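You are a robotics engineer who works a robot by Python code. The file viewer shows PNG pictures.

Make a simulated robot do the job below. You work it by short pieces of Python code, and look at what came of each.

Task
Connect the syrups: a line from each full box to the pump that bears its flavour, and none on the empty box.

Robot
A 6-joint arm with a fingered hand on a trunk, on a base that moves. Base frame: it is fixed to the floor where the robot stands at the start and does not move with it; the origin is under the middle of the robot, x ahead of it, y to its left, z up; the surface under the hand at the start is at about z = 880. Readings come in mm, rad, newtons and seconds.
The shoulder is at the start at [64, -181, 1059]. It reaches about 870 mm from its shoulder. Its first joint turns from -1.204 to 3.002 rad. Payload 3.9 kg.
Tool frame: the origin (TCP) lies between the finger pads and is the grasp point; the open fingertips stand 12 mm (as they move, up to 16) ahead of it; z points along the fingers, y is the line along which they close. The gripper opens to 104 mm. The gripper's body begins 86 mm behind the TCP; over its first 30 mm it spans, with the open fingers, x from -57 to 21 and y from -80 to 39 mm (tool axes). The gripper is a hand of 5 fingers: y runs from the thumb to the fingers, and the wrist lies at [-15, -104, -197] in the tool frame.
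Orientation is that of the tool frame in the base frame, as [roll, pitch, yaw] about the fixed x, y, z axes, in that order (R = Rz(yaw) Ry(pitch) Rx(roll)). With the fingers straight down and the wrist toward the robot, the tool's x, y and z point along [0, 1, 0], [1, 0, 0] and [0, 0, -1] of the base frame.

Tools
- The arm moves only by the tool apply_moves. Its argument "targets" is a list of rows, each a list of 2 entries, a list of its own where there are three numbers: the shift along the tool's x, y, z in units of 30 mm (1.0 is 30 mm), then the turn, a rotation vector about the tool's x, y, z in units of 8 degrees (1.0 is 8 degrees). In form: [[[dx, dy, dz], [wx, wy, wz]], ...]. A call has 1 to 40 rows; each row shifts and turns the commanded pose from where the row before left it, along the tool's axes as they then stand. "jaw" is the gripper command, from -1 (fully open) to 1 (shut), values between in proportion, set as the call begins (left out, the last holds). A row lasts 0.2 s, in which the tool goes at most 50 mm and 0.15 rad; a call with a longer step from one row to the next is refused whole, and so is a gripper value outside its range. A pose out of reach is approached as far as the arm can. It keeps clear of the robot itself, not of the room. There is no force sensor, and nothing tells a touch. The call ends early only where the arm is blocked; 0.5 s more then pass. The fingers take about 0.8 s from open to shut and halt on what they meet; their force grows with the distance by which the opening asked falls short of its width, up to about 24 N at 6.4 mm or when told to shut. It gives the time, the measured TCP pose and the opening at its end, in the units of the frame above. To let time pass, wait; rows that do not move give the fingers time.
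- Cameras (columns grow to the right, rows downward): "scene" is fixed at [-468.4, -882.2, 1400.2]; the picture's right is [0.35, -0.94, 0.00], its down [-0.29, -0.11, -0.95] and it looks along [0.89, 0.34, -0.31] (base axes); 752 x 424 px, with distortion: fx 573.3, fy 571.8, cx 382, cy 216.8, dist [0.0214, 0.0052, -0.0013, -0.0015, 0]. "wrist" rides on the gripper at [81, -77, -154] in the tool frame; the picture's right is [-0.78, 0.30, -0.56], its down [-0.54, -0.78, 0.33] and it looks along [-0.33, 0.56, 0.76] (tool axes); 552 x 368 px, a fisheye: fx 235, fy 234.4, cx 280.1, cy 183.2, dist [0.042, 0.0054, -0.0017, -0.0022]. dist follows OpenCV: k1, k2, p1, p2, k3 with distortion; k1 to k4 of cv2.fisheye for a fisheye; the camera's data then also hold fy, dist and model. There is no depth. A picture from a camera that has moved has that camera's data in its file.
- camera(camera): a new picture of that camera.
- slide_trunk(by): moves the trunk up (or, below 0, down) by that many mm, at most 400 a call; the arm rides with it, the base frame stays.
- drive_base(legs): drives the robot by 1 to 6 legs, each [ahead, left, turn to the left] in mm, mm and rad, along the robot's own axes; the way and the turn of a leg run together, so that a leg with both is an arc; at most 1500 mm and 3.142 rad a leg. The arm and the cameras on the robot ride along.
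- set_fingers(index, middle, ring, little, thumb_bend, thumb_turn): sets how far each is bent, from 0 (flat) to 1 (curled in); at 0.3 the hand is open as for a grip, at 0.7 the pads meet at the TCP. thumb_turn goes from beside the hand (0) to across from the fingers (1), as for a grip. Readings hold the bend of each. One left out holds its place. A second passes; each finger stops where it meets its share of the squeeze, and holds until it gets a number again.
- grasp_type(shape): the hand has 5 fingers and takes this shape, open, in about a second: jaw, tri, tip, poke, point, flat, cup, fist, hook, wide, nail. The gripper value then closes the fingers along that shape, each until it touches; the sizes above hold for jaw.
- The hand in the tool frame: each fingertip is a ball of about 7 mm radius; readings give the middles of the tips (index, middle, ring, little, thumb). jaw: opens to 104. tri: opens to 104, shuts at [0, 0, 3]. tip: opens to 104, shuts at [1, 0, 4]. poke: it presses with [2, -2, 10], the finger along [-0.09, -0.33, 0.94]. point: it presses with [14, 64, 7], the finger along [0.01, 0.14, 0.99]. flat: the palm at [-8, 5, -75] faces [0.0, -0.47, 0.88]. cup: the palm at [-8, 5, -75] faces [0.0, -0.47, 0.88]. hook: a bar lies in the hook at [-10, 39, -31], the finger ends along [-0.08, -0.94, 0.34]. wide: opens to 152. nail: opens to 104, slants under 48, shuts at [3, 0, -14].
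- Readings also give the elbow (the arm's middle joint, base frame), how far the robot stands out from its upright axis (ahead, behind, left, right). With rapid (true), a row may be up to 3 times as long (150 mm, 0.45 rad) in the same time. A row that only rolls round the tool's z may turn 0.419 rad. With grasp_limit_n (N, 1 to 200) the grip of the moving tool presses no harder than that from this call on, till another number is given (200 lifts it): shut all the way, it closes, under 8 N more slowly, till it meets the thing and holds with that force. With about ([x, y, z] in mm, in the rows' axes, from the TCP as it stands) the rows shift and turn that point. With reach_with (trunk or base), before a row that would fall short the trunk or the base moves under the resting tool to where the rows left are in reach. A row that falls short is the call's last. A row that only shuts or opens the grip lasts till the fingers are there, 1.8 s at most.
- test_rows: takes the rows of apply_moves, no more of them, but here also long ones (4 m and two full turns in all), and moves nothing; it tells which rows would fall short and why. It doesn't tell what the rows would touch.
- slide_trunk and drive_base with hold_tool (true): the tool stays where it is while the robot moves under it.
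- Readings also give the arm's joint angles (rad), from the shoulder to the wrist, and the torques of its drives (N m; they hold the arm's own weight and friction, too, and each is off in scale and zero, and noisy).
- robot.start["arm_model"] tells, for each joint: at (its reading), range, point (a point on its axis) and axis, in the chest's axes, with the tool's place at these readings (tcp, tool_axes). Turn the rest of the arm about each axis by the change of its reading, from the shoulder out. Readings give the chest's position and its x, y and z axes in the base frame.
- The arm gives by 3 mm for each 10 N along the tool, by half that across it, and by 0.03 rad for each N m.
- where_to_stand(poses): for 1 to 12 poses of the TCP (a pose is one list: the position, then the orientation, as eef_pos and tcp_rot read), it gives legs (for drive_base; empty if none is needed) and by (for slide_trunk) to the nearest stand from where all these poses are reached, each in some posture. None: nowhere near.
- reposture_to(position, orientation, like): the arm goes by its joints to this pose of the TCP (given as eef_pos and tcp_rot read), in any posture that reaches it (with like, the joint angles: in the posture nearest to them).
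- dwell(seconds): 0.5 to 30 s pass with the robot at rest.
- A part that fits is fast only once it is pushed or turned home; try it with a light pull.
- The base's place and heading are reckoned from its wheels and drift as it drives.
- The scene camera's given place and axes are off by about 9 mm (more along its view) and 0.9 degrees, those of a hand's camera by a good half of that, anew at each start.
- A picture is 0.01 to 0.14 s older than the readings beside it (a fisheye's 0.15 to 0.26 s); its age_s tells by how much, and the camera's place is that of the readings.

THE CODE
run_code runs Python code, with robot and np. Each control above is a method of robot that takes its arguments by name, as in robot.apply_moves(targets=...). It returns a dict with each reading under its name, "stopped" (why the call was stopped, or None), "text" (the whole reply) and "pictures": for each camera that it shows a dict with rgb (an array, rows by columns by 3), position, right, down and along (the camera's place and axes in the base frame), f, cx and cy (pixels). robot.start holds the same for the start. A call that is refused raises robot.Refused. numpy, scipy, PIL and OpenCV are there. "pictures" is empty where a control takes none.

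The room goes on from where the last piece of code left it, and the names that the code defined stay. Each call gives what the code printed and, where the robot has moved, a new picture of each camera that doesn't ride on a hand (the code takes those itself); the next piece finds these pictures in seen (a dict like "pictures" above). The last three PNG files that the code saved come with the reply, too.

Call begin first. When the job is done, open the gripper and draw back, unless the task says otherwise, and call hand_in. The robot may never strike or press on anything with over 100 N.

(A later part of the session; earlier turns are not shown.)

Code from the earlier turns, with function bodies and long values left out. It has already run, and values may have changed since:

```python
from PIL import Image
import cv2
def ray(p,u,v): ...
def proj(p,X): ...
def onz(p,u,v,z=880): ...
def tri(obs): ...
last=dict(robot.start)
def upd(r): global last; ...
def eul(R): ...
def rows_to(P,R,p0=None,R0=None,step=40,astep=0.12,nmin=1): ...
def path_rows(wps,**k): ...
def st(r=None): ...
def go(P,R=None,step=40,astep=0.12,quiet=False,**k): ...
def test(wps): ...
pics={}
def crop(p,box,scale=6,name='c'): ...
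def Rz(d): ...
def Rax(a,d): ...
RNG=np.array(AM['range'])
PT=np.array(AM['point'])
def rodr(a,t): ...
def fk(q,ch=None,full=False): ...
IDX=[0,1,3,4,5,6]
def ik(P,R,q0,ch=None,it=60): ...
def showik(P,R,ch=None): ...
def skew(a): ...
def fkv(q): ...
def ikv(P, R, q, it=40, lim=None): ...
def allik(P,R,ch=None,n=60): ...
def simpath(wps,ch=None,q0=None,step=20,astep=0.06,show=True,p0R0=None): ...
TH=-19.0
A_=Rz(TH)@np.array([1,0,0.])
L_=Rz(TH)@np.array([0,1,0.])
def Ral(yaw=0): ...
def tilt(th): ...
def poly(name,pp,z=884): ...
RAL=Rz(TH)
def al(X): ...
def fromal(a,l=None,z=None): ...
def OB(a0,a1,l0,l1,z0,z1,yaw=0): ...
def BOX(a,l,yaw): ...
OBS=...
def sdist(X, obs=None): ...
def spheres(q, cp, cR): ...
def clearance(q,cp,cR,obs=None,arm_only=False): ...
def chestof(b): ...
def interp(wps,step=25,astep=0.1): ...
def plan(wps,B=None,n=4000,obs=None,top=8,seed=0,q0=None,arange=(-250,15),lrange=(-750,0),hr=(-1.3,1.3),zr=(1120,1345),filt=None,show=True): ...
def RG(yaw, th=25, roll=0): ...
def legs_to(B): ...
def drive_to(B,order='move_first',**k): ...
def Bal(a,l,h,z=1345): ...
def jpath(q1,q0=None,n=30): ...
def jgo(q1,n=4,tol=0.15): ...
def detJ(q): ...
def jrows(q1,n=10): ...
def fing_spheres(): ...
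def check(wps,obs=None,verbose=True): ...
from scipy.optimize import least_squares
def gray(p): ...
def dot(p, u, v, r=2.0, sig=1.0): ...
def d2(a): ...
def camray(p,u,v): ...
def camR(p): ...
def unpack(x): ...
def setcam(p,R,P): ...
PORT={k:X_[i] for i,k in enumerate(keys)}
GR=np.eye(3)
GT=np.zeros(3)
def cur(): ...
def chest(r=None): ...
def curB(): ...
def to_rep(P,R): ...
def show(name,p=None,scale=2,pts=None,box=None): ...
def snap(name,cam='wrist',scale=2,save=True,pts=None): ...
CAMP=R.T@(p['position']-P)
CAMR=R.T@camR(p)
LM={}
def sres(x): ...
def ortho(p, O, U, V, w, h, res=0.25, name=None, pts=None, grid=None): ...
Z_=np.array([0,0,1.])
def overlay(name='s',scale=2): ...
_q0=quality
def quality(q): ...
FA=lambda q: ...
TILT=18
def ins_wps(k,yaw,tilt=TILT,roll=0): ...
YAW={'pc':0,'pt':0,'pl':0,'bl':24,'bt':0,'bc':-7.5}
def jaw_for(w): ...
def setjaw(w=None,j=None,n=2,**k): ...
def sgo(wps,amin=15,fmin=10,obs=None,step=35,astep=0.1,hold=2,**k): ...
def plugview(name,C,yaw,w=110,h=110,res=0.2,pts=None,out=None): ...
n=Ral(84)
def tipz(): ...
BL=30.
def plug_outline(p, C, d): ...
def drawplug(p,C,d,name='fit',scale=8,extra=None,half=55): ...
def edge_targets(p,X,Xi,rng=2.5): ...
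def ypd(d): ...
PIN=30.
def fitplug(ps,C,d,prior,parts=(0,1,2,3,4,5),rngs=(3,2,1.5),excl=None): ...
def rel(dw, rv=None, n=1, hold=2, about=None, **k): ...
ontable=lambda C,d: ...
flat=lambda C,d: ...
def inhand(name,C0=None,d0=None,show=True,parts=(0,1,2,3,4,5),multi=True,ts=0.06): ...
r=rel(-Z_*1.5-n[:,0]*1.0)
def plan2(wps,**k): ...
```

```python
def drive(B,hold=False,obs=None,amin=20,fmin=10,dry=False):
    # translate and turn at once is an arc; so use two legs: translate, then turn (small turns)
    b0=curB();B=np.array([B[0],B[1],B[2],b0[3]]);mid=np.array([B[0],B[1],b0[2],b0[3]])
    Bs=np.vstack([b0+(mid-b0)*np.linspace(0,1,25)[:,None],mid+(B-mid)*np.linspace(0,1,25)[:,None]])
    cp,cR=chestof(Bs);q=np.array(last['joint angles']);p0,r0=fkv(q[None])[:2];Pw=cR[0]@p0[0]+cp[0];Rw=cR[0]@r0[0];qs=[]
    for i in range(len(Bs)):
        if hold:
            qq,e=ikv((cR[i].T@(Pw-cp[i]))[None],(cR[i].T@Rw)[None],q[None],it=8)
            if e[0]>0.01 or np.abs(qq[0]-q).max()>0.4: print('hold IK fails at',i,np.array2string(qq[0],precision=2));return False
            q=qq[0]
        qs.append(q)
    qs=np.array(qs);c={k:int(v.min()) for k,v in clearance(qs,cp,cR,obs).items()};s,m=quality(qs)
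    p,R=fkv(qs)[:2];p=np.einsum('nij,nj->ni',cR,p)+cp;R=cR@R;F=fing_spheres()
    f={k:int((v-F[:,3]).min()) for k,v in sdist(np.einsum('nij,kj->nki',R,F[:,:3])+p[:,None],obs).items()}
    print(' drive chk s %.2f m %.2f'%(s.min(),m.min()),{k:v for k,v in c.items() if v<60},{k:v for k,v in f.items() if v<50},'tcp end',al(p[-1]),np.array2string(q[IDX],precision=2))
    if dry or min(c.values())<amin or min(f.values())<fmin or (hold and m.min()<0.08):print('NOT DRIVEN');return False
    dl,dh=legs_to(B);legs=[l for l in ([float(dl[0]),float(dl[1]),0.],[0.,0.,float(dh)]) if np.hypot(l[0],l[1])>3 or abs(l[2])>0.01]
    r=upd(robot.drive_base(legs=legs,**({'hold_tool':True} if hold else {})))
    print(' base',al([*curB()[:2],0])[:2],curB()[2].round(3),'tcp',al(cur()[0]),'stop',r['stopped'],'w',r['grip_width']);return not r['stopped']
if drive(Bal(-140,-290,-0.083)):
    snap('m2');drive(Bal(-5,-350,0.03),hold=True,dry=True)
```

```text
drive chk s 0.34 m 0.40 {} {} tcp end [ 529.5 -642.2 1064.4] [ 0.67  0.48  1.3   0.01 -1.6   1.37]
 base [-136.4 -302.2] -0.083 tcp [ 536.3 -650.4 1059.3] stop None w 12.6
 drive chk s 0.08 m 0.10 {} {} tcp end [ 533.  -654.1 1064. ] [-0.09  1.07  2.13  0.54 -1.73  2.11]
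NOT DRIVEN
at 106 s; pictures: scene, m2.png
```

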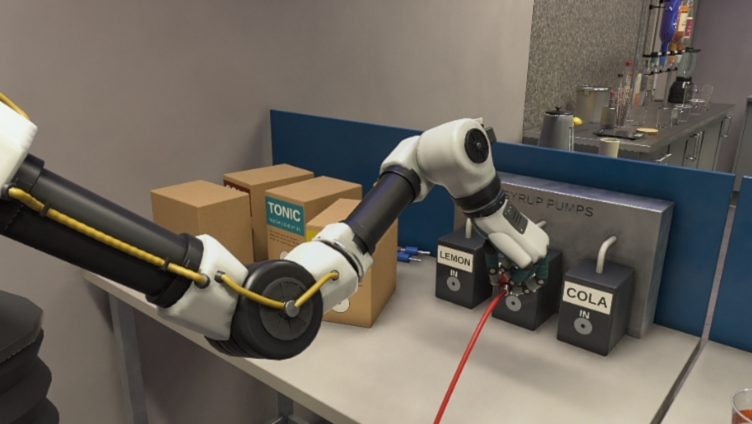

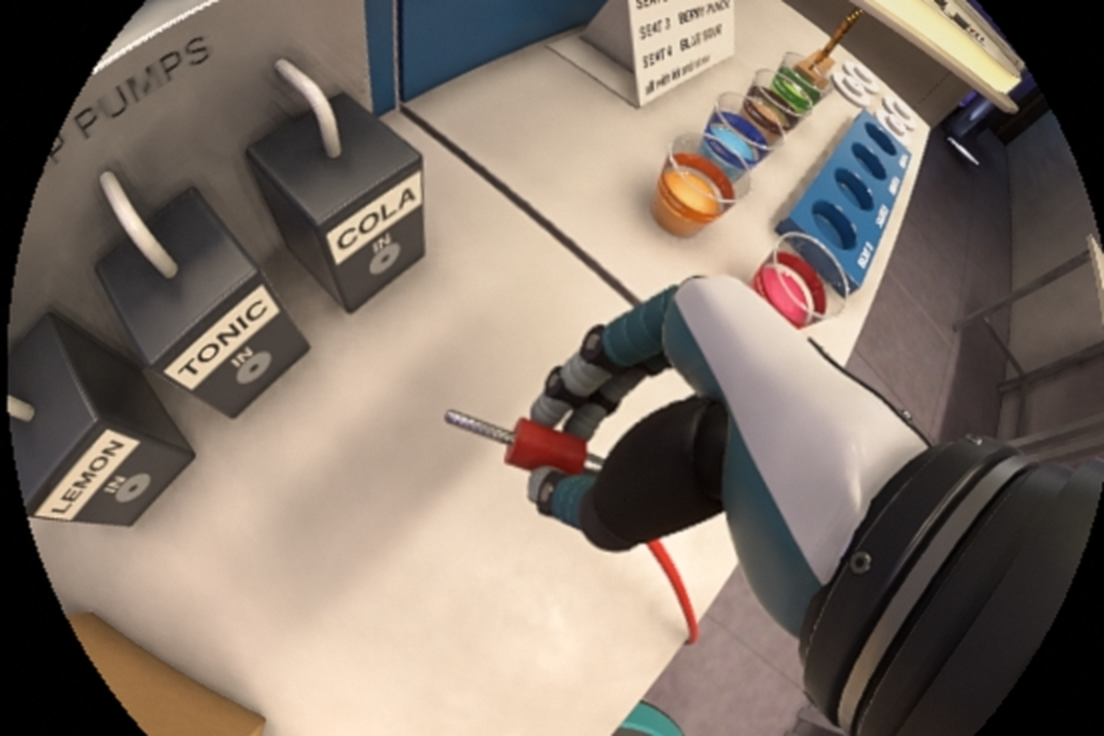

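```python
def portdot(p,k,guess=None,r=3.0):
    # rectify around the port and find the dark hole inside the bright disc
    if isinstance(p,str):p=pics[p]
    n=Ral(YAW[k]);O=PORT[k] if guess is None else guess
    im=ortho(p,O,-n[:,1],-Z_,110,110,0.5);g=cv2.cvtColor(im,cv2.COLOR_RGB2GRAY).astype(np.float32)
    Rr=15 if k[0]=='p' else 20
    yy,xx=np.mgrid[-50:51,-50:51]*0.5;rr=np.hypot(xx,yy)
    t=np.where(rr<4,-1.5,np.where(rr<Rr,1,np.where(rr<Rr+4,-1,0))).astype(np.float32);t=cv2.GaussianBlur(t,(0,0),2)
    m=cv2.matchTemplate(g,t,cv2.TM_CCOEFF_NORMED);_,sc,_,loc=cv2.minMaxLoc(m)
    X=O-n[:,1]*((loc[0]+50.5)*0.5-55)-Z_*((loc[1]+50.5)*0.5-55)
    # refine: darkness centroid
    for it in range(2):
        g=cv2.cvtColor(ortho(p,X,-n[:,1],-Z_,20,20,0.25),cv2.COLOR_RGB2GRAY).astype(np.float32)
        yy,xx=(np.mgrid[0:80,0:80]+0.5)*0.25-10;rr=np.hypot(xx,yy);bg=np.median(g[(rr>7.5)&(rr<10)])
        w=np.clip(bg-g-0.25*(bg-g[rr<5].min()),0,None)*(rr<7.5)
        X=X-n[:,1]*(w*xx).sum()/w.sum()-Z_*(w*yy).sum()/w.sum()
    return proj(p,X)[0],X,sc
def localise(name,keys=(),manual=None,apply=True):
    global GR,GT
    p=pics[name];uv=[];Xs=[];w=[]
    for k in keys:
        u,X,sc=portdot(p,k);print('  ',k,'sc %.2f'%sc,'off',al(X-PORT[k]))
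        if sc>0.4:uv.append(u);Xs.append(PORT[k]);w.append(1/0.3)
    for k,a in (manual or {}).items(): uv.append(d2(a));Xs.append(LM[k]);w.append(1/0.8)
    uv=np.array(uv);Xs=np.array(Xs);w=np.array(w);c=np.r_[curB()[:2],0]
    def tr(x):
        Rr=Rz(x[3]);return Rr,c-Rr@c+x[:3]
    def rs(x):
        Rr,t=tr(x);pp=setcam(p,Rr@camR(p),Rr@p['position']+t)
        return np.r_[((proj(pp,Xs)-uv)*w[:,None]).ravel(),x[0]/25,x[1]/25,x[2]/1.0,x[3]/1.5]
    s=least_squares(rs,np.zeros(4));Rr,t=tr(s.x);P=cur()[0]
    print(' localise base shift',al(s.x[:3]),'yaw %.2f'%s.x[3],'tcp shift',al(Rr@P+t-P),'res px',(s.fun[:-4].reshape(-1,2)/w[:,None]).round(1).tolist())
    if apply:
        t=t.copy();t[2]=0;GR=Rr@GR;GT=Rr@GT+t
        pp=setcam(p,Rr@camR(p),Rr@p['position']+t);pp['tcp']=(Rr@p['tcp'][0]+t,Rr@p['tcp'][1]);pics[name]=pp
localise('m2',['pl','pt','pc'])
if drive(Bal(-75,-335,curB()[2])):
    sgo([(fromal(600,-694,990),RG(10,TILT,10))],step=25)
    drive(Bal(-10,-350,0.03),hold=True)
    snap('m3');localise('m3',['pl','pt','pc'])
```

```text
pl sc 0.64 off [ 0.  -0.9 -0.9]
   pt sc 0.64 off [-0.  -1.9  0.3]
   pc sc 0.65 off [-0.  -1.9  1.3]
 localise base shift [ 1.6  6.1 -0.7] yaw -0.27 tcp shift [-0.1  2.8 -0.7] res px [[0.1, -0.1], [0.0, 0.0], [-0.1, 0.1]]
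 drive chk s 0.34 m 0.40 {} {} tcp end [ 592.6 -690.2 1064. ] [ 0.68  0.48  1.3   0.01 -1.61  1.37]
 base [ -77.3 -330.3] -0.09 tcp [ 595.8 -687.5 1060.5] stop None w 13.0
 chk ok True s 0.32 m 0.40 arm {} fing {} [ 0.65  0.42  1.12 -0.11 -1.47  1.56]
 at [ 599.3 -693.4  988.9] err [-0.7  0.6 -1.1] rot err deg [ 0.  -0.3  0.3] w 13.5
 drive chk s 0.29 m 0.34 {} {} tcp end [ 594.2 -694.   994.6] [ 0.2   0.69  1.65  0.16 -1.66  1.84]
 base [  -8.2 -353.2] 0.034 tcp [ 602.  -693.7  989.7] stop None w 0.1
   pl sc 0.28 off [ -0.  -24.3  -3.4]
   pt sc 0.63 off [ 0.  -3.9  8.7]
   pc sc 0.63 off [-0.   0.1  8.3]
 localise base shift [-3.8  0.9 -0.3] yaw 0.06 tcp shift [-3.4  1.5 -0.3] res px [[0.0, -0.0], [-0.0, 0.1]]
at 117 s; pictures: scene, m3.png
```

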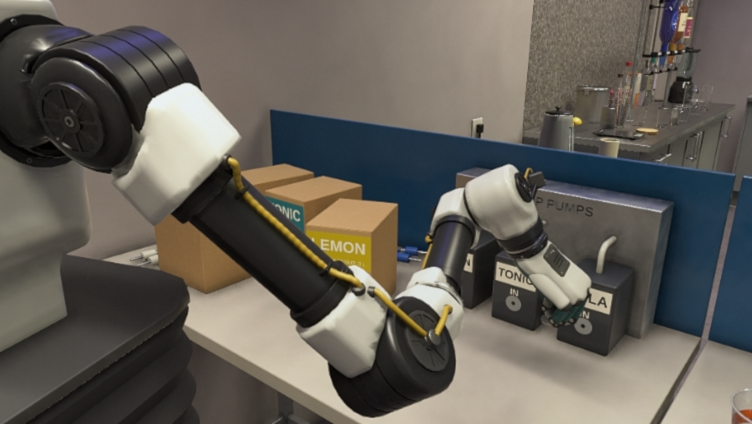

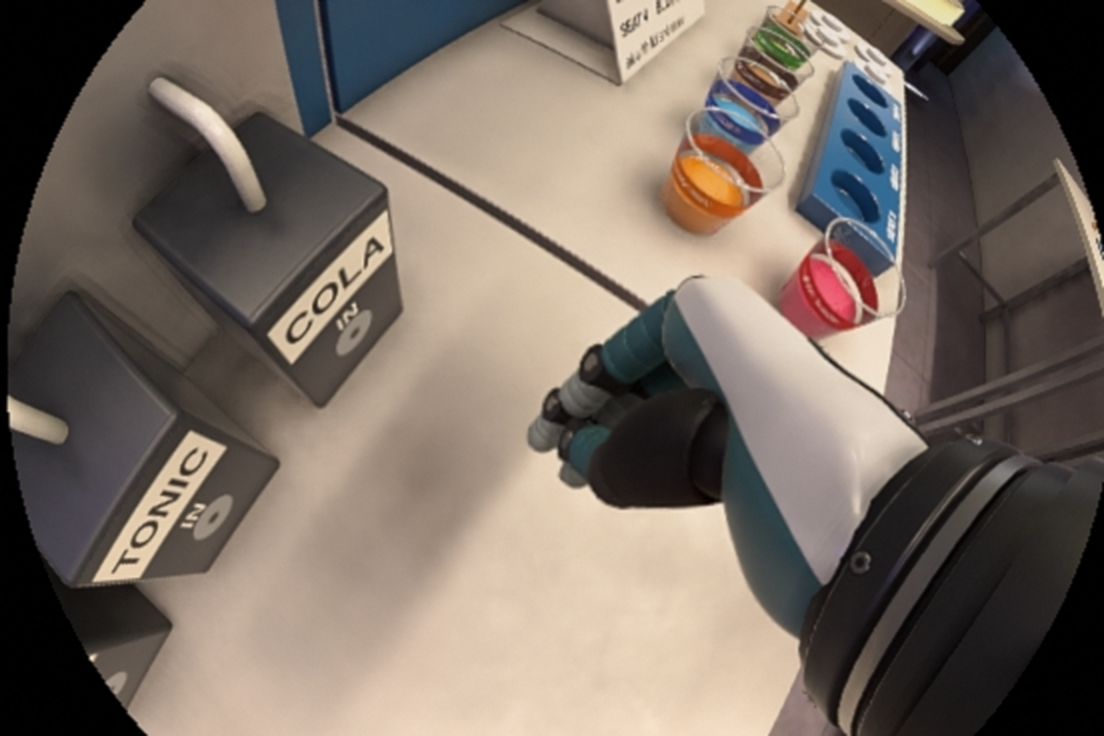

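```python
print(last['text'])
setjaw(60)
for P,R in [(fromal(560,-650,1100),RG(40,5)),(fromal(500,-620,1100),RG(70,0)),(fromal(500,-620,1100),RG(90,0,-10)),(fromal(450,-620,1050),RG(90,0,-20))]:
    check([(P,R)])
```

```text
time: 117.0
eef_pos: [342.8, -854.4, 989.7]
tcp_rot: [-2.962, -0.31, -0.207]
grip_width: 0.1
shape: tri
bend: [0.71, 0.75, 1.0, 1.0, 0.72, 1.0]
fingertips: [[7.1, 1.8, 2.7], [-10.7, -6.7, -2.4], [-24.7, -3.6, -64.6], [-35.8, -4.0, -70.0], [-0.8, 7.1, -1.8]]
joint angles: [0.206, 0.684, 0.0, 1.649, 0.157, -1.67, 1.84]
joint torques: [8.9, 7.92, -0.15, 6.85, -1.19, 0.08, -0.01]
elbow: [-16.5, -722.0, 1102.2]
trunk travel left (down, up): [-450.0, 7.0]
robot x, y, heading: [-125.7, -336.0, 0.039]
stands out: [463.0, 326.0, 284.0, 586.0]
chest position: [-152.8, -342.2, 1346.4]
chest axes: [[0.9993, 0.0376, -0.0008], [-0.0376, 0.9993, 0.0037], [0.001, -0.0036, 1.0]]
 jaw w 65.0 [7.7, 37.8, 4.9] [-7.8, 38.5, 3.5] [0.9, -39.6, 3.2]
 chk ok True s 0.18 m 0.07 arm {} fing {} [ 0.27  0.73  1.98  0.16 -1.94  1.26]
 IK FAIL at [ 520.8 -635.2 1076.8] [-0.16  1.19  0.    2.22  0.54 -1.57  1.53]
 chk ok False s 0.03 m 0.31 arm {} fing {} [-0.18  1.21  2.2   0.54 -1.54  1.6 ]
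 IK FAIL at [ 543.4 -651.7 1051.5] [-0.48  1.47  0.    2.16  0.44 -1.19  1.96]
 chk ok False s 0.00 m 0.34 arm {} fing {} [-0.36  1.3   2.13  0.4  -1.29  1.83]
 IK FAIL at [ 521.3 -654.6 1021.1] [-0.57  1.32  0.    2.17  0.15 -1.24  2.06]
 chk ok False s 0.06 m 0.34 arm {} fing {} [-0.41  1.1   2.14  0.15 -1.33  1.85]
at 118 s; pictures: scene
```

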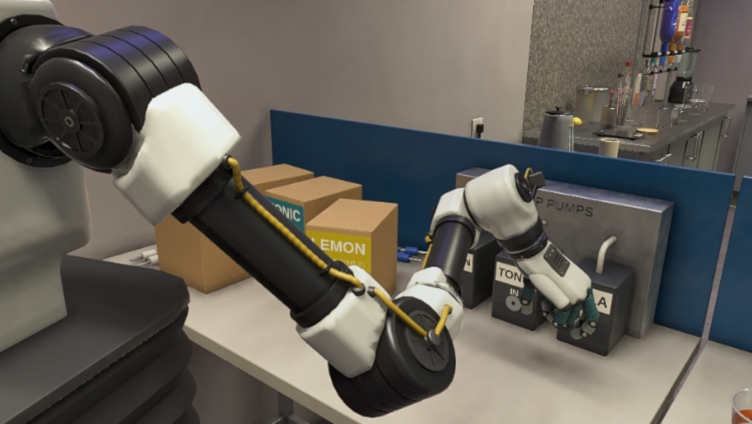

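```python
def qcheck(wps,obs=None):
    import io,contextlib
    with contextlib.redirect_stdout(io.StringIO()): r=check(wps,obs)
    return r
rs=np.random.RandomState(0);qc=np.array(last['joint angles']);cp,cR=chest()
q=qc+rs.normal(0,1,(40000,7))*[0.4,0.5,0,0.4,0.6,0.4,0.8];q=q[FA(q)];s,m=quality(q);q=q[(s>0.15)&(m>0.15)]
p,R=fkv(q)[:2];p=p@cR.T+cp;R=cR@R;cam=p+R@CAMP;Rc=R@CAMR
tg=fromal(330,-600,0);v=np.einsum('nji,nj->ni',Rc,tg-cam);v/=np.linalg.norm(v,axis=1)[:,None]
okv=(v[:,2]>0.6)&(v[:,0]<0.0)&(np.abs(v[:,1])<0.6)
cl=np.min(list(clearance(q,np.tile(cp,(len(q),1)),np.tile(cR,(len(q),1,1))).values()),0)
sel=np.where(okv&(cl>40)&(p[:,2]>960)&(al(p)[:,1]>-800))[0];sel=sel[np.argsort(al(cam[sel])[:,0])][:8]
for i in sel:print(al(cam[i]),al(p[i]),np.array2string(q[i][IDX],precision=2),v[i].round(2).tolist())
```

```text
[ 335.9 -451.9 1110.7] [ 449.4 -541.8  975.3] [-0.31  0.39  2.29 -0.1  -1.28  0.52] [-0.58, 0.47, 0.67]
[ 348.3 -440.2 1181.3] [ 439.5 -484.4 1011. ] [ 0.03  0.44  2.3   0.47 -1.8   0.11] [-0.46, 0.29, 0.84]
[ 353.7 -420.9 1150.3] [ 446.  -481.1  985.6] [-0.2   0.22  2.32 -0.03 -1.4   0.64] [-0.29, 0.55, 0.78]
[ 365.  -476.  1097.3] [ 438.4 -608.4  969.3] [-0.11  0.45  2.16 -0.02 -1.74  0.13] [-0.69, -0.03, 0.72]
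[ 365.3 -522.2 1107.5] [ 461.1 -634.3  975.1] [-0.12  0.68  2.13  0.29 -1.67 -0.05] [-0.67, -0.17, 0.73]
[ 368.2 -447.2 1184.8] [ 385.3 -474.1  989.2] [-0.14  0.68  2.35  0.79 -1.66  0.8 ] [-0.07, 0.24, 0.97]
[ 369.2 -456.4 1141.6] [ 459.6 -528.1  980.5] [ 0.    0.46  2.18  0.34 -1.72  0.07] [-0.54, 0.19, 0.82]
[ 376.5 -425.4 1174.1] [ 420.9 -446.2  982.1] [ 0.04  0.41  2.21  0.64 -1.78  0.36] [-0.17, 0.35, 0.92]
at 118 s; pictures: none, as the robot has not moved
```

```python
sgo([(fromal(590,-620,1080),RG(40,10))])
b=al([*curB()[:2],0])
drive(Bal(-220,b[1],curB()[2]))
snap('f1')
```

```text
chk ok True s 0.27 m 0.18 arm {} fing {} [ 0.34  0.58  1.88  0.02 -1.83  1.22]
 at [ 588.9 -619.9 1080.7] err [-1.1  0.1  0.7] rot err deg [-0.1  0.3 -0.1] w 65.2
 drive chk s 0.27 m 0.17 {} {} tcp end [ 376.3 -620.4 1084.9] [ 0.34  0.58  1.88  0.02 -1.83  1.22]
 base [-221.4 -351.3] 0.034 tcp [ 372.5 -622.7 1081.5] stop None w 65.2
at 122 s; pictures: scene, f1.png
```

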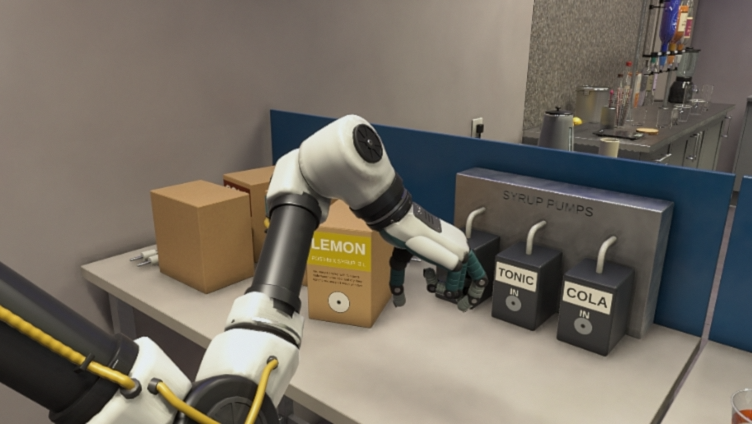

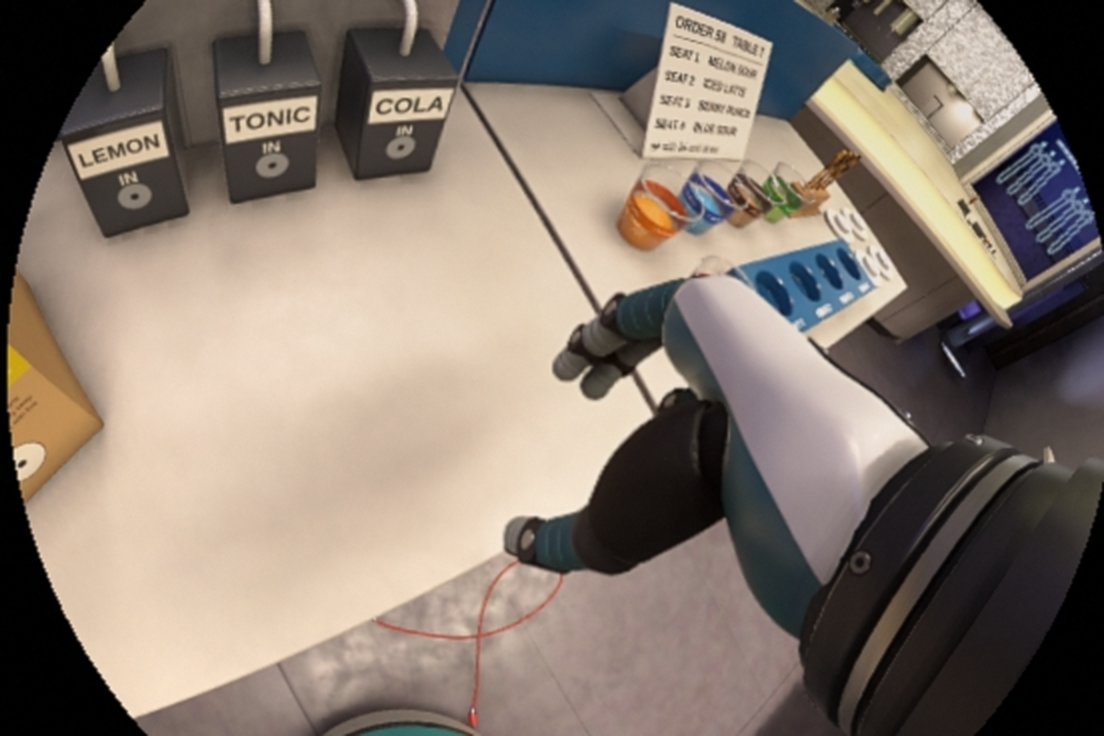

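```python
localise('f1',['pl','pt','pc'])
for a in [(473,718),(478,640),(490,590),(515,565),(562,578),(540,610),(478,637),(420,634),(377,622)]:
    print(a,al(onz(pics['f1'],*d2(a),5)))
print(last['trunk travel left (down, up)'])
for yaw in (90,0,180):
  for roll in (0,20):
    for z in (12,60,150):
        P,R=to_rep(fromal(150,-600,z),RG(yaw,0,roll))
        print(yaw,roll,z,robot.where_to_stand(poses=[list(P)+eul(R)])['text'].replace('\n',' '))
```

```text
pl sc 0.64 off [-0.   0.  -4.4]
   pt sc 0.64 off [ 0.  -3.3 -4.8]
   pc sc 0.63 off [ 0.  -6.7 -5.2]
 localise base shift [ 6.4 -1.1 -1.6] yaw 0.21 tcp shift [ 7.4  1.1 -1.6] res px [[0.4, -0.0], [-0.1, 0.1], [-0.3, 0.1]]
(473, 718) [ -95.7 -624.7    5. ]
(478, 640) [  80.  -738.8    5. ]
(490, 590) [ 181.2 -831.2    5. ]
(515, 565) [ 207.8 -925.7    5. ]
(562, 578) [  109.  -1029.6     5. ]
(540, 610) [  64.3 -927.5    5. ]
(478, 637) [  87.  -742.7    5. ]
(420, 634) [ 165.2 -614.7    5. ]
(377, 622) [ 239.8 -532.7    5. ]
[-450.0, 7.0]
90 0 12 legs: None by: None
90 0 60 legs: None by: None
90 0 150 legs: [] by: -400.0
90 20 12 legs: None by: None
90 20 60 legs: None by: None
90 20 150 legs: [[75.0, 0.0, 0.0]] by: -400.0
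0 0 12 legs: None by: None
0 0 60 legs: None by: None
0 0 150 legs: [[75.0, 0.0, 0.0]] by: -400.0
0 20 12 legs: None by: None
0 20 60 legs: None by: None
0 20 150 legs: [[75.0, 0.0, 0.0]] by: -400.0
180 0 12 legs: None by: None
180 0 60 legs: None by: None
180 0 150 legs: [[150.0, 0.0, 0.0], [0.0, 0.0, -0.262]] by: -400.0
180 20 12 legs: None by: None
180 20 60 legs: None by: None
180 20 150 legs: [[75.0, 0.0, 0.0]] by: -400.0
at 122 s; pictures: scene
```

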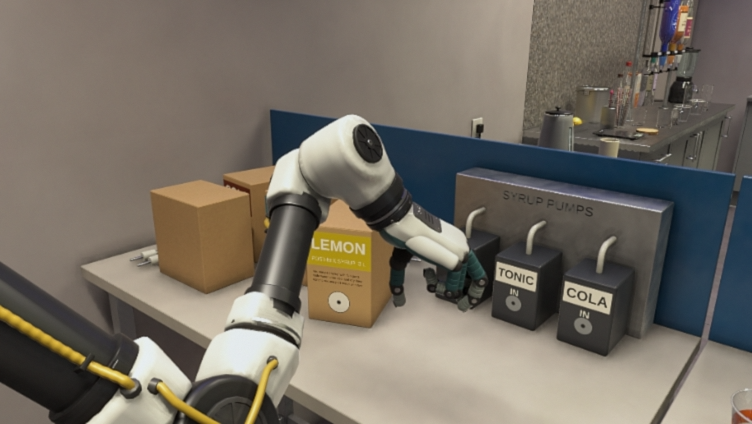

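```python
OBS['floor']=OB(-3000,3000,-3000,3000,-100,0);OBS['rear']=OB(-1400,-650,-3000,400,0,900);OBS['cups']=OB(340,750,-1500,-925,880,1010)
OBS['legR']=OB(335,400,-945,-800,0,850);OBS['apron']=OB(350,907,-2000,324,780,850)
drive(Bal(-215,-230,curB()[2]))
drive(Bal(-215,-230,-0.62))
snap('f2')
```

```text
drive chk s 0.27 m 0.17 {} {} tcp end [ 381.9 -496.3 1084.1] [ 0.34  0.57  1.88  0.02 -1.83  1.22]
 base [-215.2 -228.9] 0.039 tcp [ 381.5 -498.2 1079.8] stop None w 65.2
 drive chk s 0.27 m 0.18 {} {} tcp end [  94.3 -807.3 1084.7] [ 0.34  0.58  1.88  0.02 -1.83  1.23]
 base [-222.1 -231.9] -0.626 tcp [  88.5 -809.9 1079.9] stop None w 65.2
at 126 s; pictures: scene, f2.png
```

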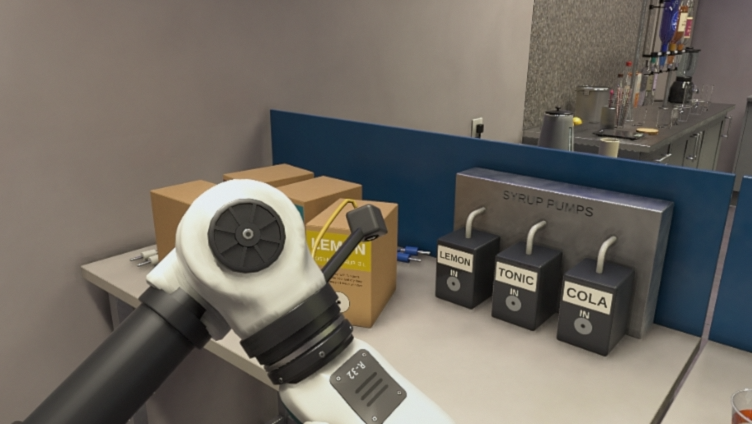

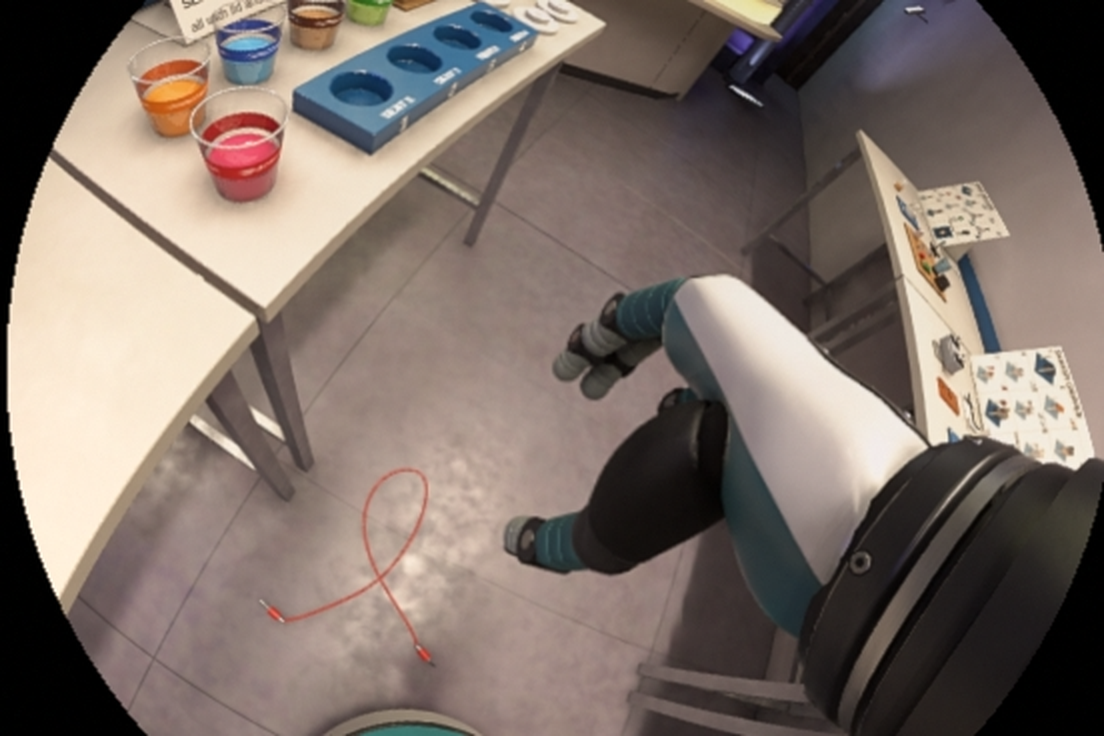

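```python
for a in [(423,653),(432,665),(276,614),(262,601),(382,577),(410,469),(365,520),(425,505),(292,498),(308,469)]:
    print(a,al(onz(pics['f2'],*d2(a),8)))
CHD=[]
for by in (-200,-150,-100):
    r=upd(robot.slide_trunk(by=by));st();cp,cR=chest();b=curB();loc=Rz(-np.degrees(b[2]))@(cp-[b[0],b[1],0]);print(' chest',loc,'pitch %.3f'%np.arcsin(-cR[2,0]),r['trunk travel left (down, up)'],al(cur()[0]),r['stands out'])
    CHD.append((*loc,np.arcsin(-cR[2,0])))
    if r['stopped']:break
snap('f3')
```

```text
(423, 653) [-101.5 -630.1    8. ]
(432, 665) [-134.5 -610.8    8. ]
(276, 614) [ 259.1 -551.8    8. ]
(262, 601) [ 303.2 -562.2    8. ]
(382, 577) [  71.6 -759.9    8. ]
(410, 469) [  136.3 -1045.3     8. ]
(365, 520) [ 175.2 -867.9    8. ]
(425, 505) [  56.8 -978.6    8. ]
(292, 498) [ 363.2 -821.9    8. ]
(308, 469) [ 366.8 -907.4    8. ]
t 129.2 pos [-184.1, -798.3, 882.3] rot [-3.137, -0.174, -0.299] w 65.2 stop None 
  q [0.332, 0.703, 0.0, 2.021, 0.148, -1.869, 1.344] tau [7.9, 6.95, -0.02, 5.71, -1.21, 0.28, -0.04] elbow [-414.4, -543.3, 901.8]
 chest [   3.6    0.1 1146.5] pitch 0.114 [-250.0, 207.0] [  89.7 -808.8  882.3] [495.0, 312.0, 284.0, 539.0]
t 131.8 pos [-184.7, -797.2, 696.7] rot [-3.117, -0.11, -0.301] w 65.2 stop None 
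  q [0.211, 1.105, 0.0, 2.22, 0.478, -1.775, 1.738] tau [5.48, 8.67, 0.09, 3.76, -1.34, 0.02, -0.05] elbow [-480.5, -601.4, 818.7]
 chest [ 61.5  -0.3 982.9] pitch 0.332 [-100.0, 357.0] [  88.8 -808.   696.7] [496.0, 312.0, 284.0, 560.0]
t 133.6 pos [-194.9, -788.5, 500.6] rot [-3.054, 0.078, -0.302] w 65.2 stop None 
  q [0.148, 1.23, 0.0, 2.241, 0.555, -1.703, 1.848] tau [4.22, 8.35, 0.2, 3.33, -1.33, -0.17, -0.04] elbow [-474.2, -622.7, 729.8]
 chest [112.2   0.8 859.2] pitch 0.541 [0.0, 457.0] [  76.3 -803.   500.6] [491.0, 312.0, 284.0, 574.0]
at 134 s; pictures: scene, f3.png
```

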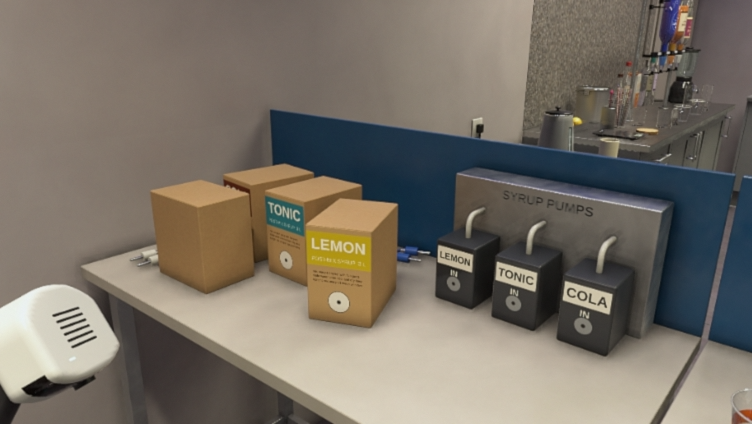

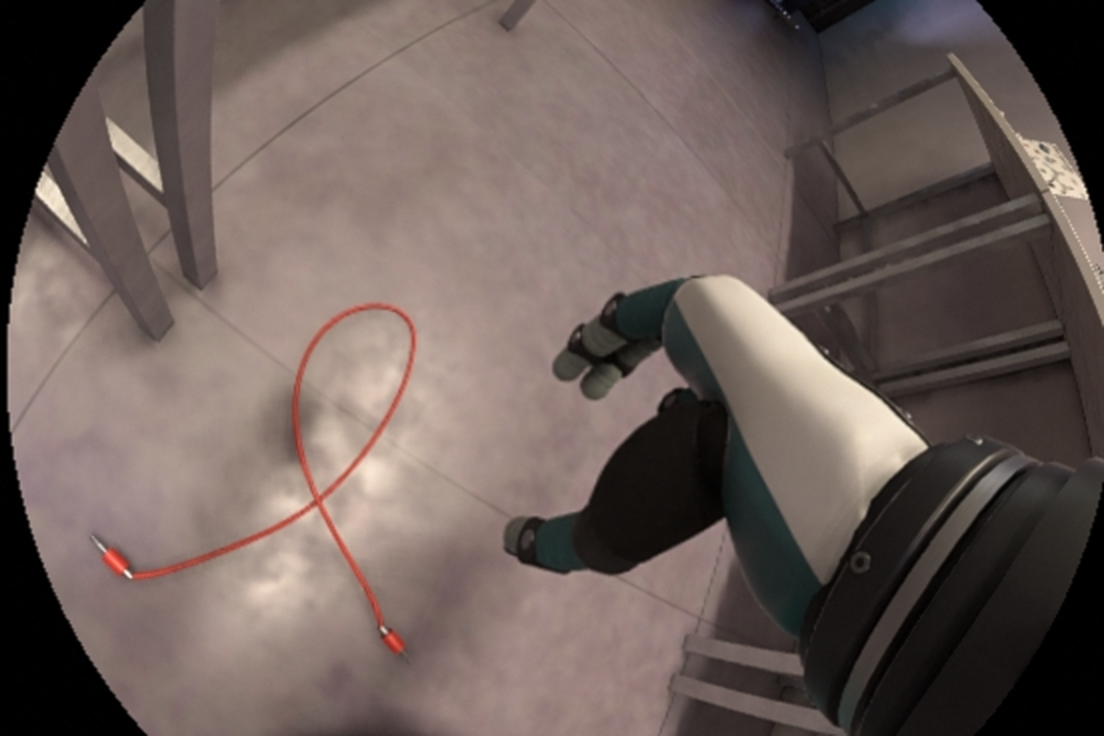

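```python
D_=np.array([[24.3,-3,1065.9,0.208],[-18.5,-5.1,1220.4,0.0477],[-31.1,-4.4,1345.3,0]]+CHD)
fx_=np.polyfit(D_[:,2],D_[:,0],3);fp_=np.polyfit(D_[:,2],D_[:,3],3)
b=curB();Rb=Rz(np.degrees(b[2]));bo=np.array([b[0],b[1],0])
for z in (200,300,400):
    X=onz(pics['f2'],*d2((395,711)),z);print(z,np.linalg.norm((X-bo)[:2]))
cp,cR=chest();print('shoulder',Rb.T@(cR@PT[1]+cp-bo))
def baseclear(q,b=None,ch=None):
    cp,cR=ch or chest();b=curB() if b is None else b;n=len(q)
    S,rad=spheres(q,np.tile(cp,(n,1)),np.tile(cR,(n,1,1)));S=S[:,3:];rad=rad[3:]
    dr=np.hypot(S[...,0]-b[0],S[...,1]-b[1])-284;dz=S[...,2]-300
    return (np.hypot(np.maximum(dr,0),np.maximum(dz,0))+np.minimum(np.maximum(dr,dz),0)-rad).min(1)
rs=np.random.RandomState(0);N=30000
rr=rs.uniform(300,520,N);an=rs.uniform(-100,0,N);yw=rs.uniform(-180,180,N);ro=rs.uniform(0,25,N);tl=rs.uniform(-15,10,N)
Pl=np.stack([rr*np.cos(np.radians(an)),rr*np.sin(np.radians(an)),np.full(N,13.)],1);Pw=Pl@Rb.T+bo
Rw=np.array([Rb@Rz(-TH)@RG(y,t,r_) for y,t,r_ in zip(yw,tl,ro)])
q=rs.uniform(RNG[:,0],RNG[:,1],(N,7));q[:,0]=rs.uniform(-0.3,0.4,N);q[:,1]=rs.uniform(-0.3,0.6,N);q[:,3]=rs.uniform(0.3,1,N)
q,e=ikv((Pw-cp)@cR,cR.T@Rw,q,it=30);ok=e<3e-3
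s,m=_q0(q);bc=baseclear(q);ok&=(m>0.05)&(bc>0)
idx=np.where(ok)[0];print(len(idx));idx=idx[np.argsort(-np.minimum(s[idx]/0.1,bc[idx]/20))]
for i in idx[:25]:print('r %.0f an %.0f yaw %.0f roll %.0f tilt %.0f s %.2f m %.2f bc %.0f'%(rr[i],an[i],yw[i],ro[i],tl[i],s[i],m[i],bc[i]),np.array2string(q[i][IDX],precision=2),np.sign(detJ(q[i])))
```

```text
200 316.6402389412377
300 344.31040343965594
400 372.0600132234307
shoulder [ 146.8 -176.8  839.6]
1038
r 399 an -60 yaw -171 roll 23 tilt -3 s 0.14 m 0.59 bc 31 [ 0.37  0.24  0.7   0.84 -0.69 -2.41] [-1.]
r 376 an -48 yaw -67 roll 23 tilt -8 s 0.14 m 0.14 bc 32 [ 0.47  0.28  0.48 -2.72  0.74 -0.86] [1.]
r 392 an -55 yaw -160 roll 20 tilt -7 s 0.15 m 0.38 bc 28 [ 0.39  0.22  0.7   0.84 -0.75 -2.63] [-1.]
r 384 an -60 yaw 178 roll 19 tilt -4 s 0.14 m 0.65 bc 29 [ 0.33  0.26  0.74  1.   -0.67 -2.35] [-1.]
r 400 an -57 yaw -140 roll 21 tilt -5 s 0.14 m 0.14 bc 30 [ 0.42  0.22  0.65  0.69 -0.79 -2.86] [-1.]
r 396 an -58 yaw -41 roll 22 tilt -7 s 0.13 m 0.10 bc 39 [ 0.41  0.35  0.47 -2.77  0.62 -1.25] [1.]
r 445 an -43 yaw -3 roll 14 tilt 1 s 0.13 m 0.06 bc 34 [ 0.57  0.21  0.54  2.8   0.61 -1.23] [1.]
r 426 an -50 yaw 15 roll 14 tilt -14 s 0.13 m 0.06 bc 35 [ 0.55  0.24  0.54  2.8   0.67 -1.67] [1.]
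r 388 an -42 yaw -144 roll 18 tilt -11 s 0.13 m 0.19 bc 26 [ 0.53  0.13  0.62  0.69 -0.83 -2.82] [-1.]
r 394 an -57 yaw -98 roll 23 tilt -0 s 0.13 m 0.35 bc 29 [ 0.41  0.32  0.44 -2.51  0.64 -0.43] [1.]
r 453 an -63 yaw 24 roll 9 tilt -10 s 0.13 m 0.19 bc 28 [ 0.38  0.34  0.58  2.67  0.41 -1.55] [1.]
r 421 an -44 yaw 34 roll 17 tilt -14 s 0.15 m 0.10 bc 25 [ 0.54  0.19  0.6   2.76  0.61 -1.96] [1.]
r 390 an -62 yaw 165 roll 24 tilt -1 s 0.15 m 0.64 bc 25 [ 0.32  0.24  0.75  0.87 -0.61 -2.  ] [-1.]
r 442 an -41 yaw 28 roll 15 tilt -7 s 0.13 m 0.09 bc 38 [ 0.6   0.2   0.54  2.77  0.54 -1.8 ] [1.]
r 442 an -53 yaw 29 roll 11 tilt -13 s 0.15 m 0.19 bc 25 [ 0.47  0.26  0.62  2.67  0.55 -1.74] [1.]
r 387 an -70 yaw 179 roll 23 tilt 2 s 0.12 m 0.64 bc 29 [ 0.29  0.28  0.67  0.94 -0.65 -2.31] [-1.]
r 363 an -59 yaw 172 roll 16 tilt 3 s 0.12 m 0.64 bc 25 [ 0.38  0.24  0.67  0.98 -0.76 -2.18] [-1.]
r 432 an -43 yaw 135 roll 24 tilt -6 s 0.13 m 0.51 bc 25 [ 0.54  0.11  0.61  0.49 -0.43 -1.26] [-1.]
r 404 an -65 yaw -138 roll 24 tilt -0 s 0.15 m 0.18 bc 24 [ 0.34  0.24  0.66  0.65 -0.71 -2.83] [-1.]
r 427 an -42 yaw 165 roll 19 tilt -10 s 0.12 m 0.56 bc 33 [ 0.53  0.15  0.65  0.85 -0.58 -2.08] [-1.]
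r 412 an -47 yaw 100 roll 22 tilt 2 s 0.12 m 0.57 bc 24 [ 0.46  0.17  0.67  0.66 -0.4  -0.71] [-1.]
r 385 an -54 yaw -159 roll 21 tilt 5 s 0.13 m 0.56 bc 24 [ 0.49  0.16  0.6   0.57 -0.81 -2.35] [-1.]
r 405 an -66 yaw -132 roll 21 tilt 0 s 0.12 m 0.06 bc 30 [ 0.38  0.25  0.59  0.65 -0.75 -2.95] [-1.]
r 432 an -30 yaw 12 roll 20 tilt 4 s 0.12 m 0.07 bc 24 [ 0.64  0.11  0.51  2.79  0.51 -1.44] [1.]
r 393 an -52 yaw -103 roll 25 tilt -5 s 0.12 m 0.36 bc 26 [ 0.45  0.31  0.39 -2.4   0.65 -0.49] [1.]
at 134 s; pictures: none, as the robot has not moved
```

```python
def jsgo(q1,n=None,amin=20,bmin=10,dry=False):
    q0=np.array(last['joint angles']);N=30;q=q0+(np.array(q1)-q0)*np.linspace(0,1,N)[:,None];cp,cR=chest()
    c={k:int(v.min()) for k,v in clearance(q,np.tile(cp,(N,1)),np.tile(cR,(N,1,1))).items()};s,m=quality(q)
    T=al(fkv(q)[0]@cR.T+cp);dj=detJ(q)
    print(' jchk',{k:v for k,v in c.items() if v<80},'s %.2f m %.2f'%(s.min(),m.min()),'det',dj.min().round(2),dj.max().round(2),'tcp end',T[-1],'zmin',T[:,2].min().round())
    n=n or int(np.ceil(np.abs(np.array(q1)-q0).max()/0.08))
    rows=jrows(q1,n)
    if len(rows)>38:print('too long',len(rows));return False
    t=robot.test_rows(targets=rows)
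    if 'every row is in reach' not in t['text']: print('NOT MOVED',t['text'].split('fingertips')[0]);return False
    if dry or min(c.values())<amin:print('NOT MOVED');return False
    r=upd(robot.apply_moves(targets=rows+[[[0,0,0],[0,0,0]]]*2));print(' at',al(cur()[0]),r['joint angles'],r['stopped'],[l for l in r['text'].split('\n') if 'short' in l]);return True
R=cur()[1];print(al(R.T).round(2).tolist())
sgo([(fromal(80,-760,380),RG(50,0)),(fromal(80,-720,250),RG(60,0,5))]);snap('f4')
sgo([(fromal(-20,-730,260),RG(70,0,-5))]);snap('f5')
a=ortho('f4',fromal(80,-800,4),-L_,-A_,600,500,1,grid=50);b=ortho('f5',fromal(80,-800,4),-L_,-A_,600,500,1,grid=50)
Image.fromarray(np.hstack([a,cv2.addWeighted(a,.5,b,.5,0)])).save('o.png')
```

```text
[[1.0, 0.03, -0.08], [0.02, -1.0, -0.09], [-0.08, 0.09, -0.99]]
 IK FAIL at [  77.3 -791.6  468.4] [-0.06  1.31  0.    2.25  0.43 -1.43  1.83]
 chk ok False s 0.00 m 0.26 arm {} fing {} [-0.02  1.3   2.25  0.47 -1.49  1.84]
NOT MOVED
 IK FAIL at [  71.7 -799.6  489.1] [ 0.13  1.15  0.    2.24  0.47 -1.69  1.77]
 chk ok False s 0.01 m 0.27 arm {} fing {} [ 0.15  1.23  2.24  0.55 -1.71  1.84]
NOT MOVED
at 134 s; pictures: f4.png, f5.png, o.png
```

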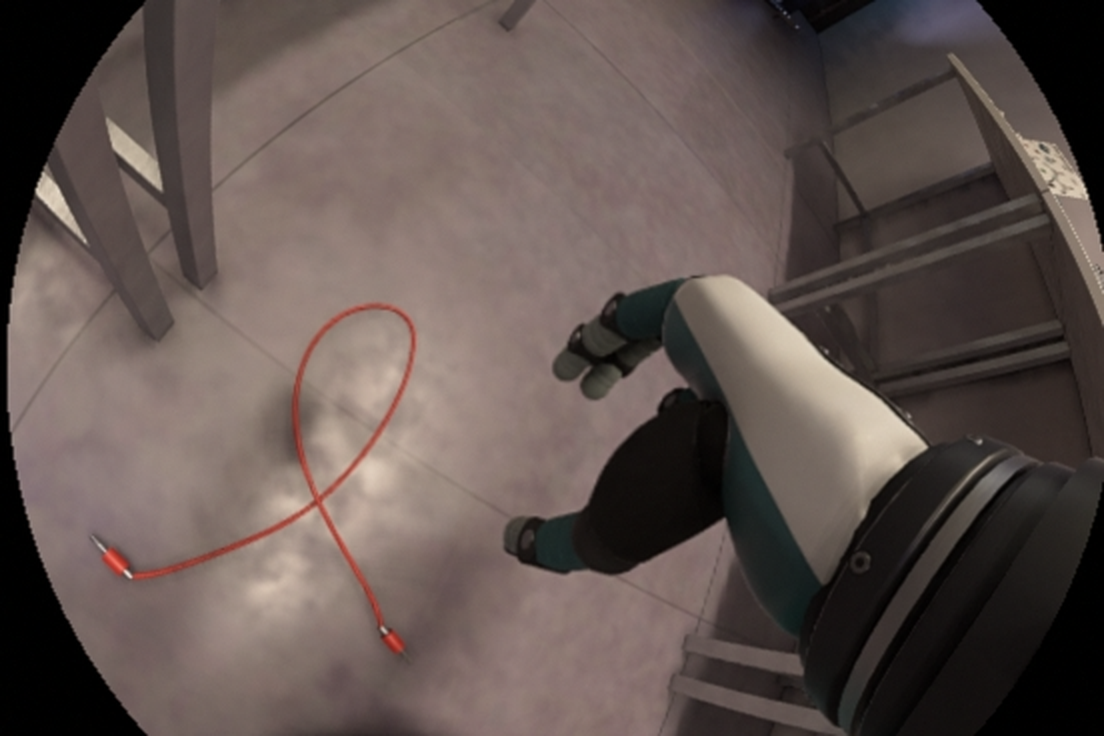

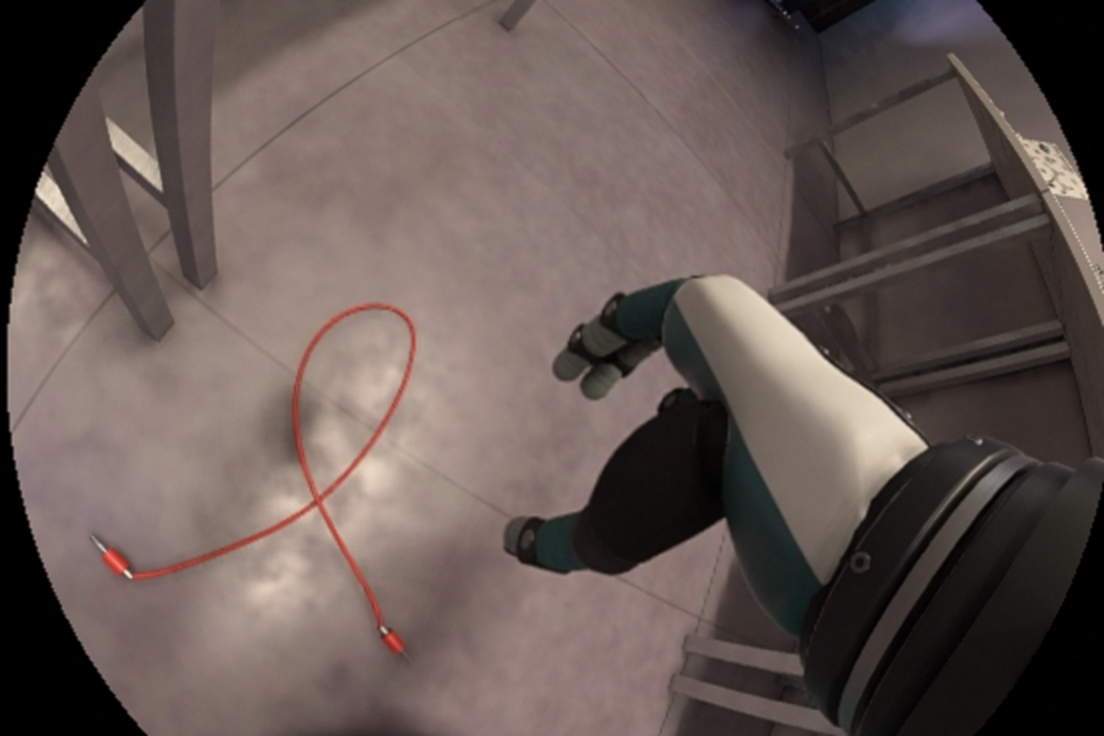

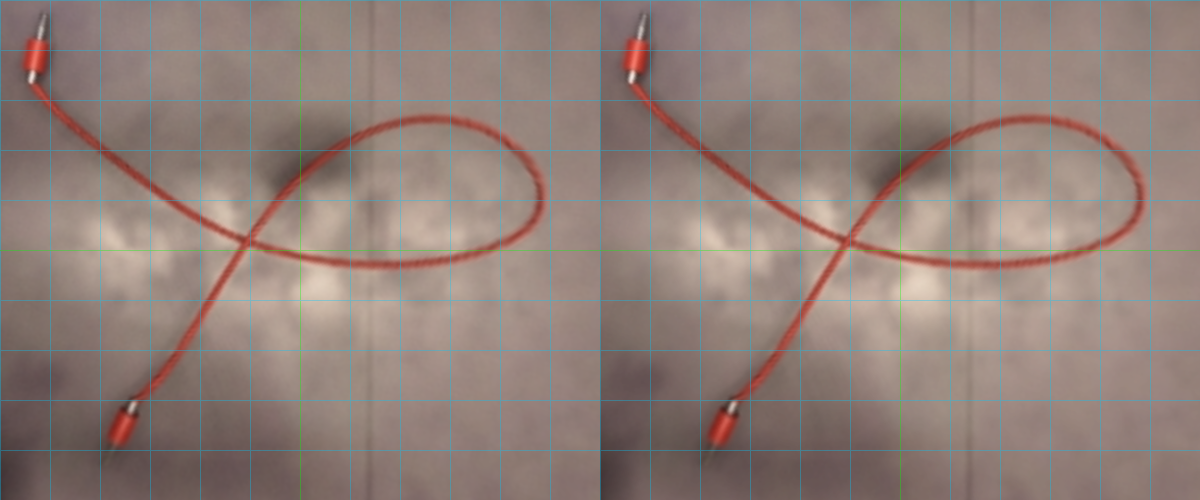

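```python
def qA(P,R):
    s=[q for q in allik(P,R) if FA(q[None])[0]]
    qc=np.array(last['joint angles']);s.sort(key=lambda q:np.abs(q-qc).max())
    return s[0] if s else None
q=qA(fromal(90,-700,230),RG(60,0,10));print(q)
if jsgo(q):
    snap('f4')
    sgo([(fromal(-10,-730,240),RG(65,0,0))]);snap('f5')
    a=ortho('f4',fromal(80,-800,4),-L_,-A_,600,500,1,grid=50);b=ortho('f5',fromal(80,-800,4),-L_,-A_,600,500,1,grid=50)
    Image.fromarray(np.hstack([a,cv2.addWeighted(a,.5,b,.5,0)])).save('o.png')
```

```text
[ 0.2  0.4  0.   1.7  0.2 -0.9  0.3]
 jchk {} s 0.01 m 0.27 det -0.86 -0.02 tcp end [  90. -700.  230.] zmin 230.0
 at [  86.4 -702.6  225.9] [0.204, 0.372, 0.0, 1.646, 0.215, -0.855, 0.326] None []
 chk ok True s 0.21 m 0.73 arm {} fing {} [-0.18  0.6   1.7   0.14 -0.35  0.57]
 at [  -9.5 -730.9  240.1] err [ 0.5 -0.9  0.1] rot err deg [ 0.   0.  -0.2] w 65.2
at 140 s; pictures: scene, f4.png, f5.png, o.png
```

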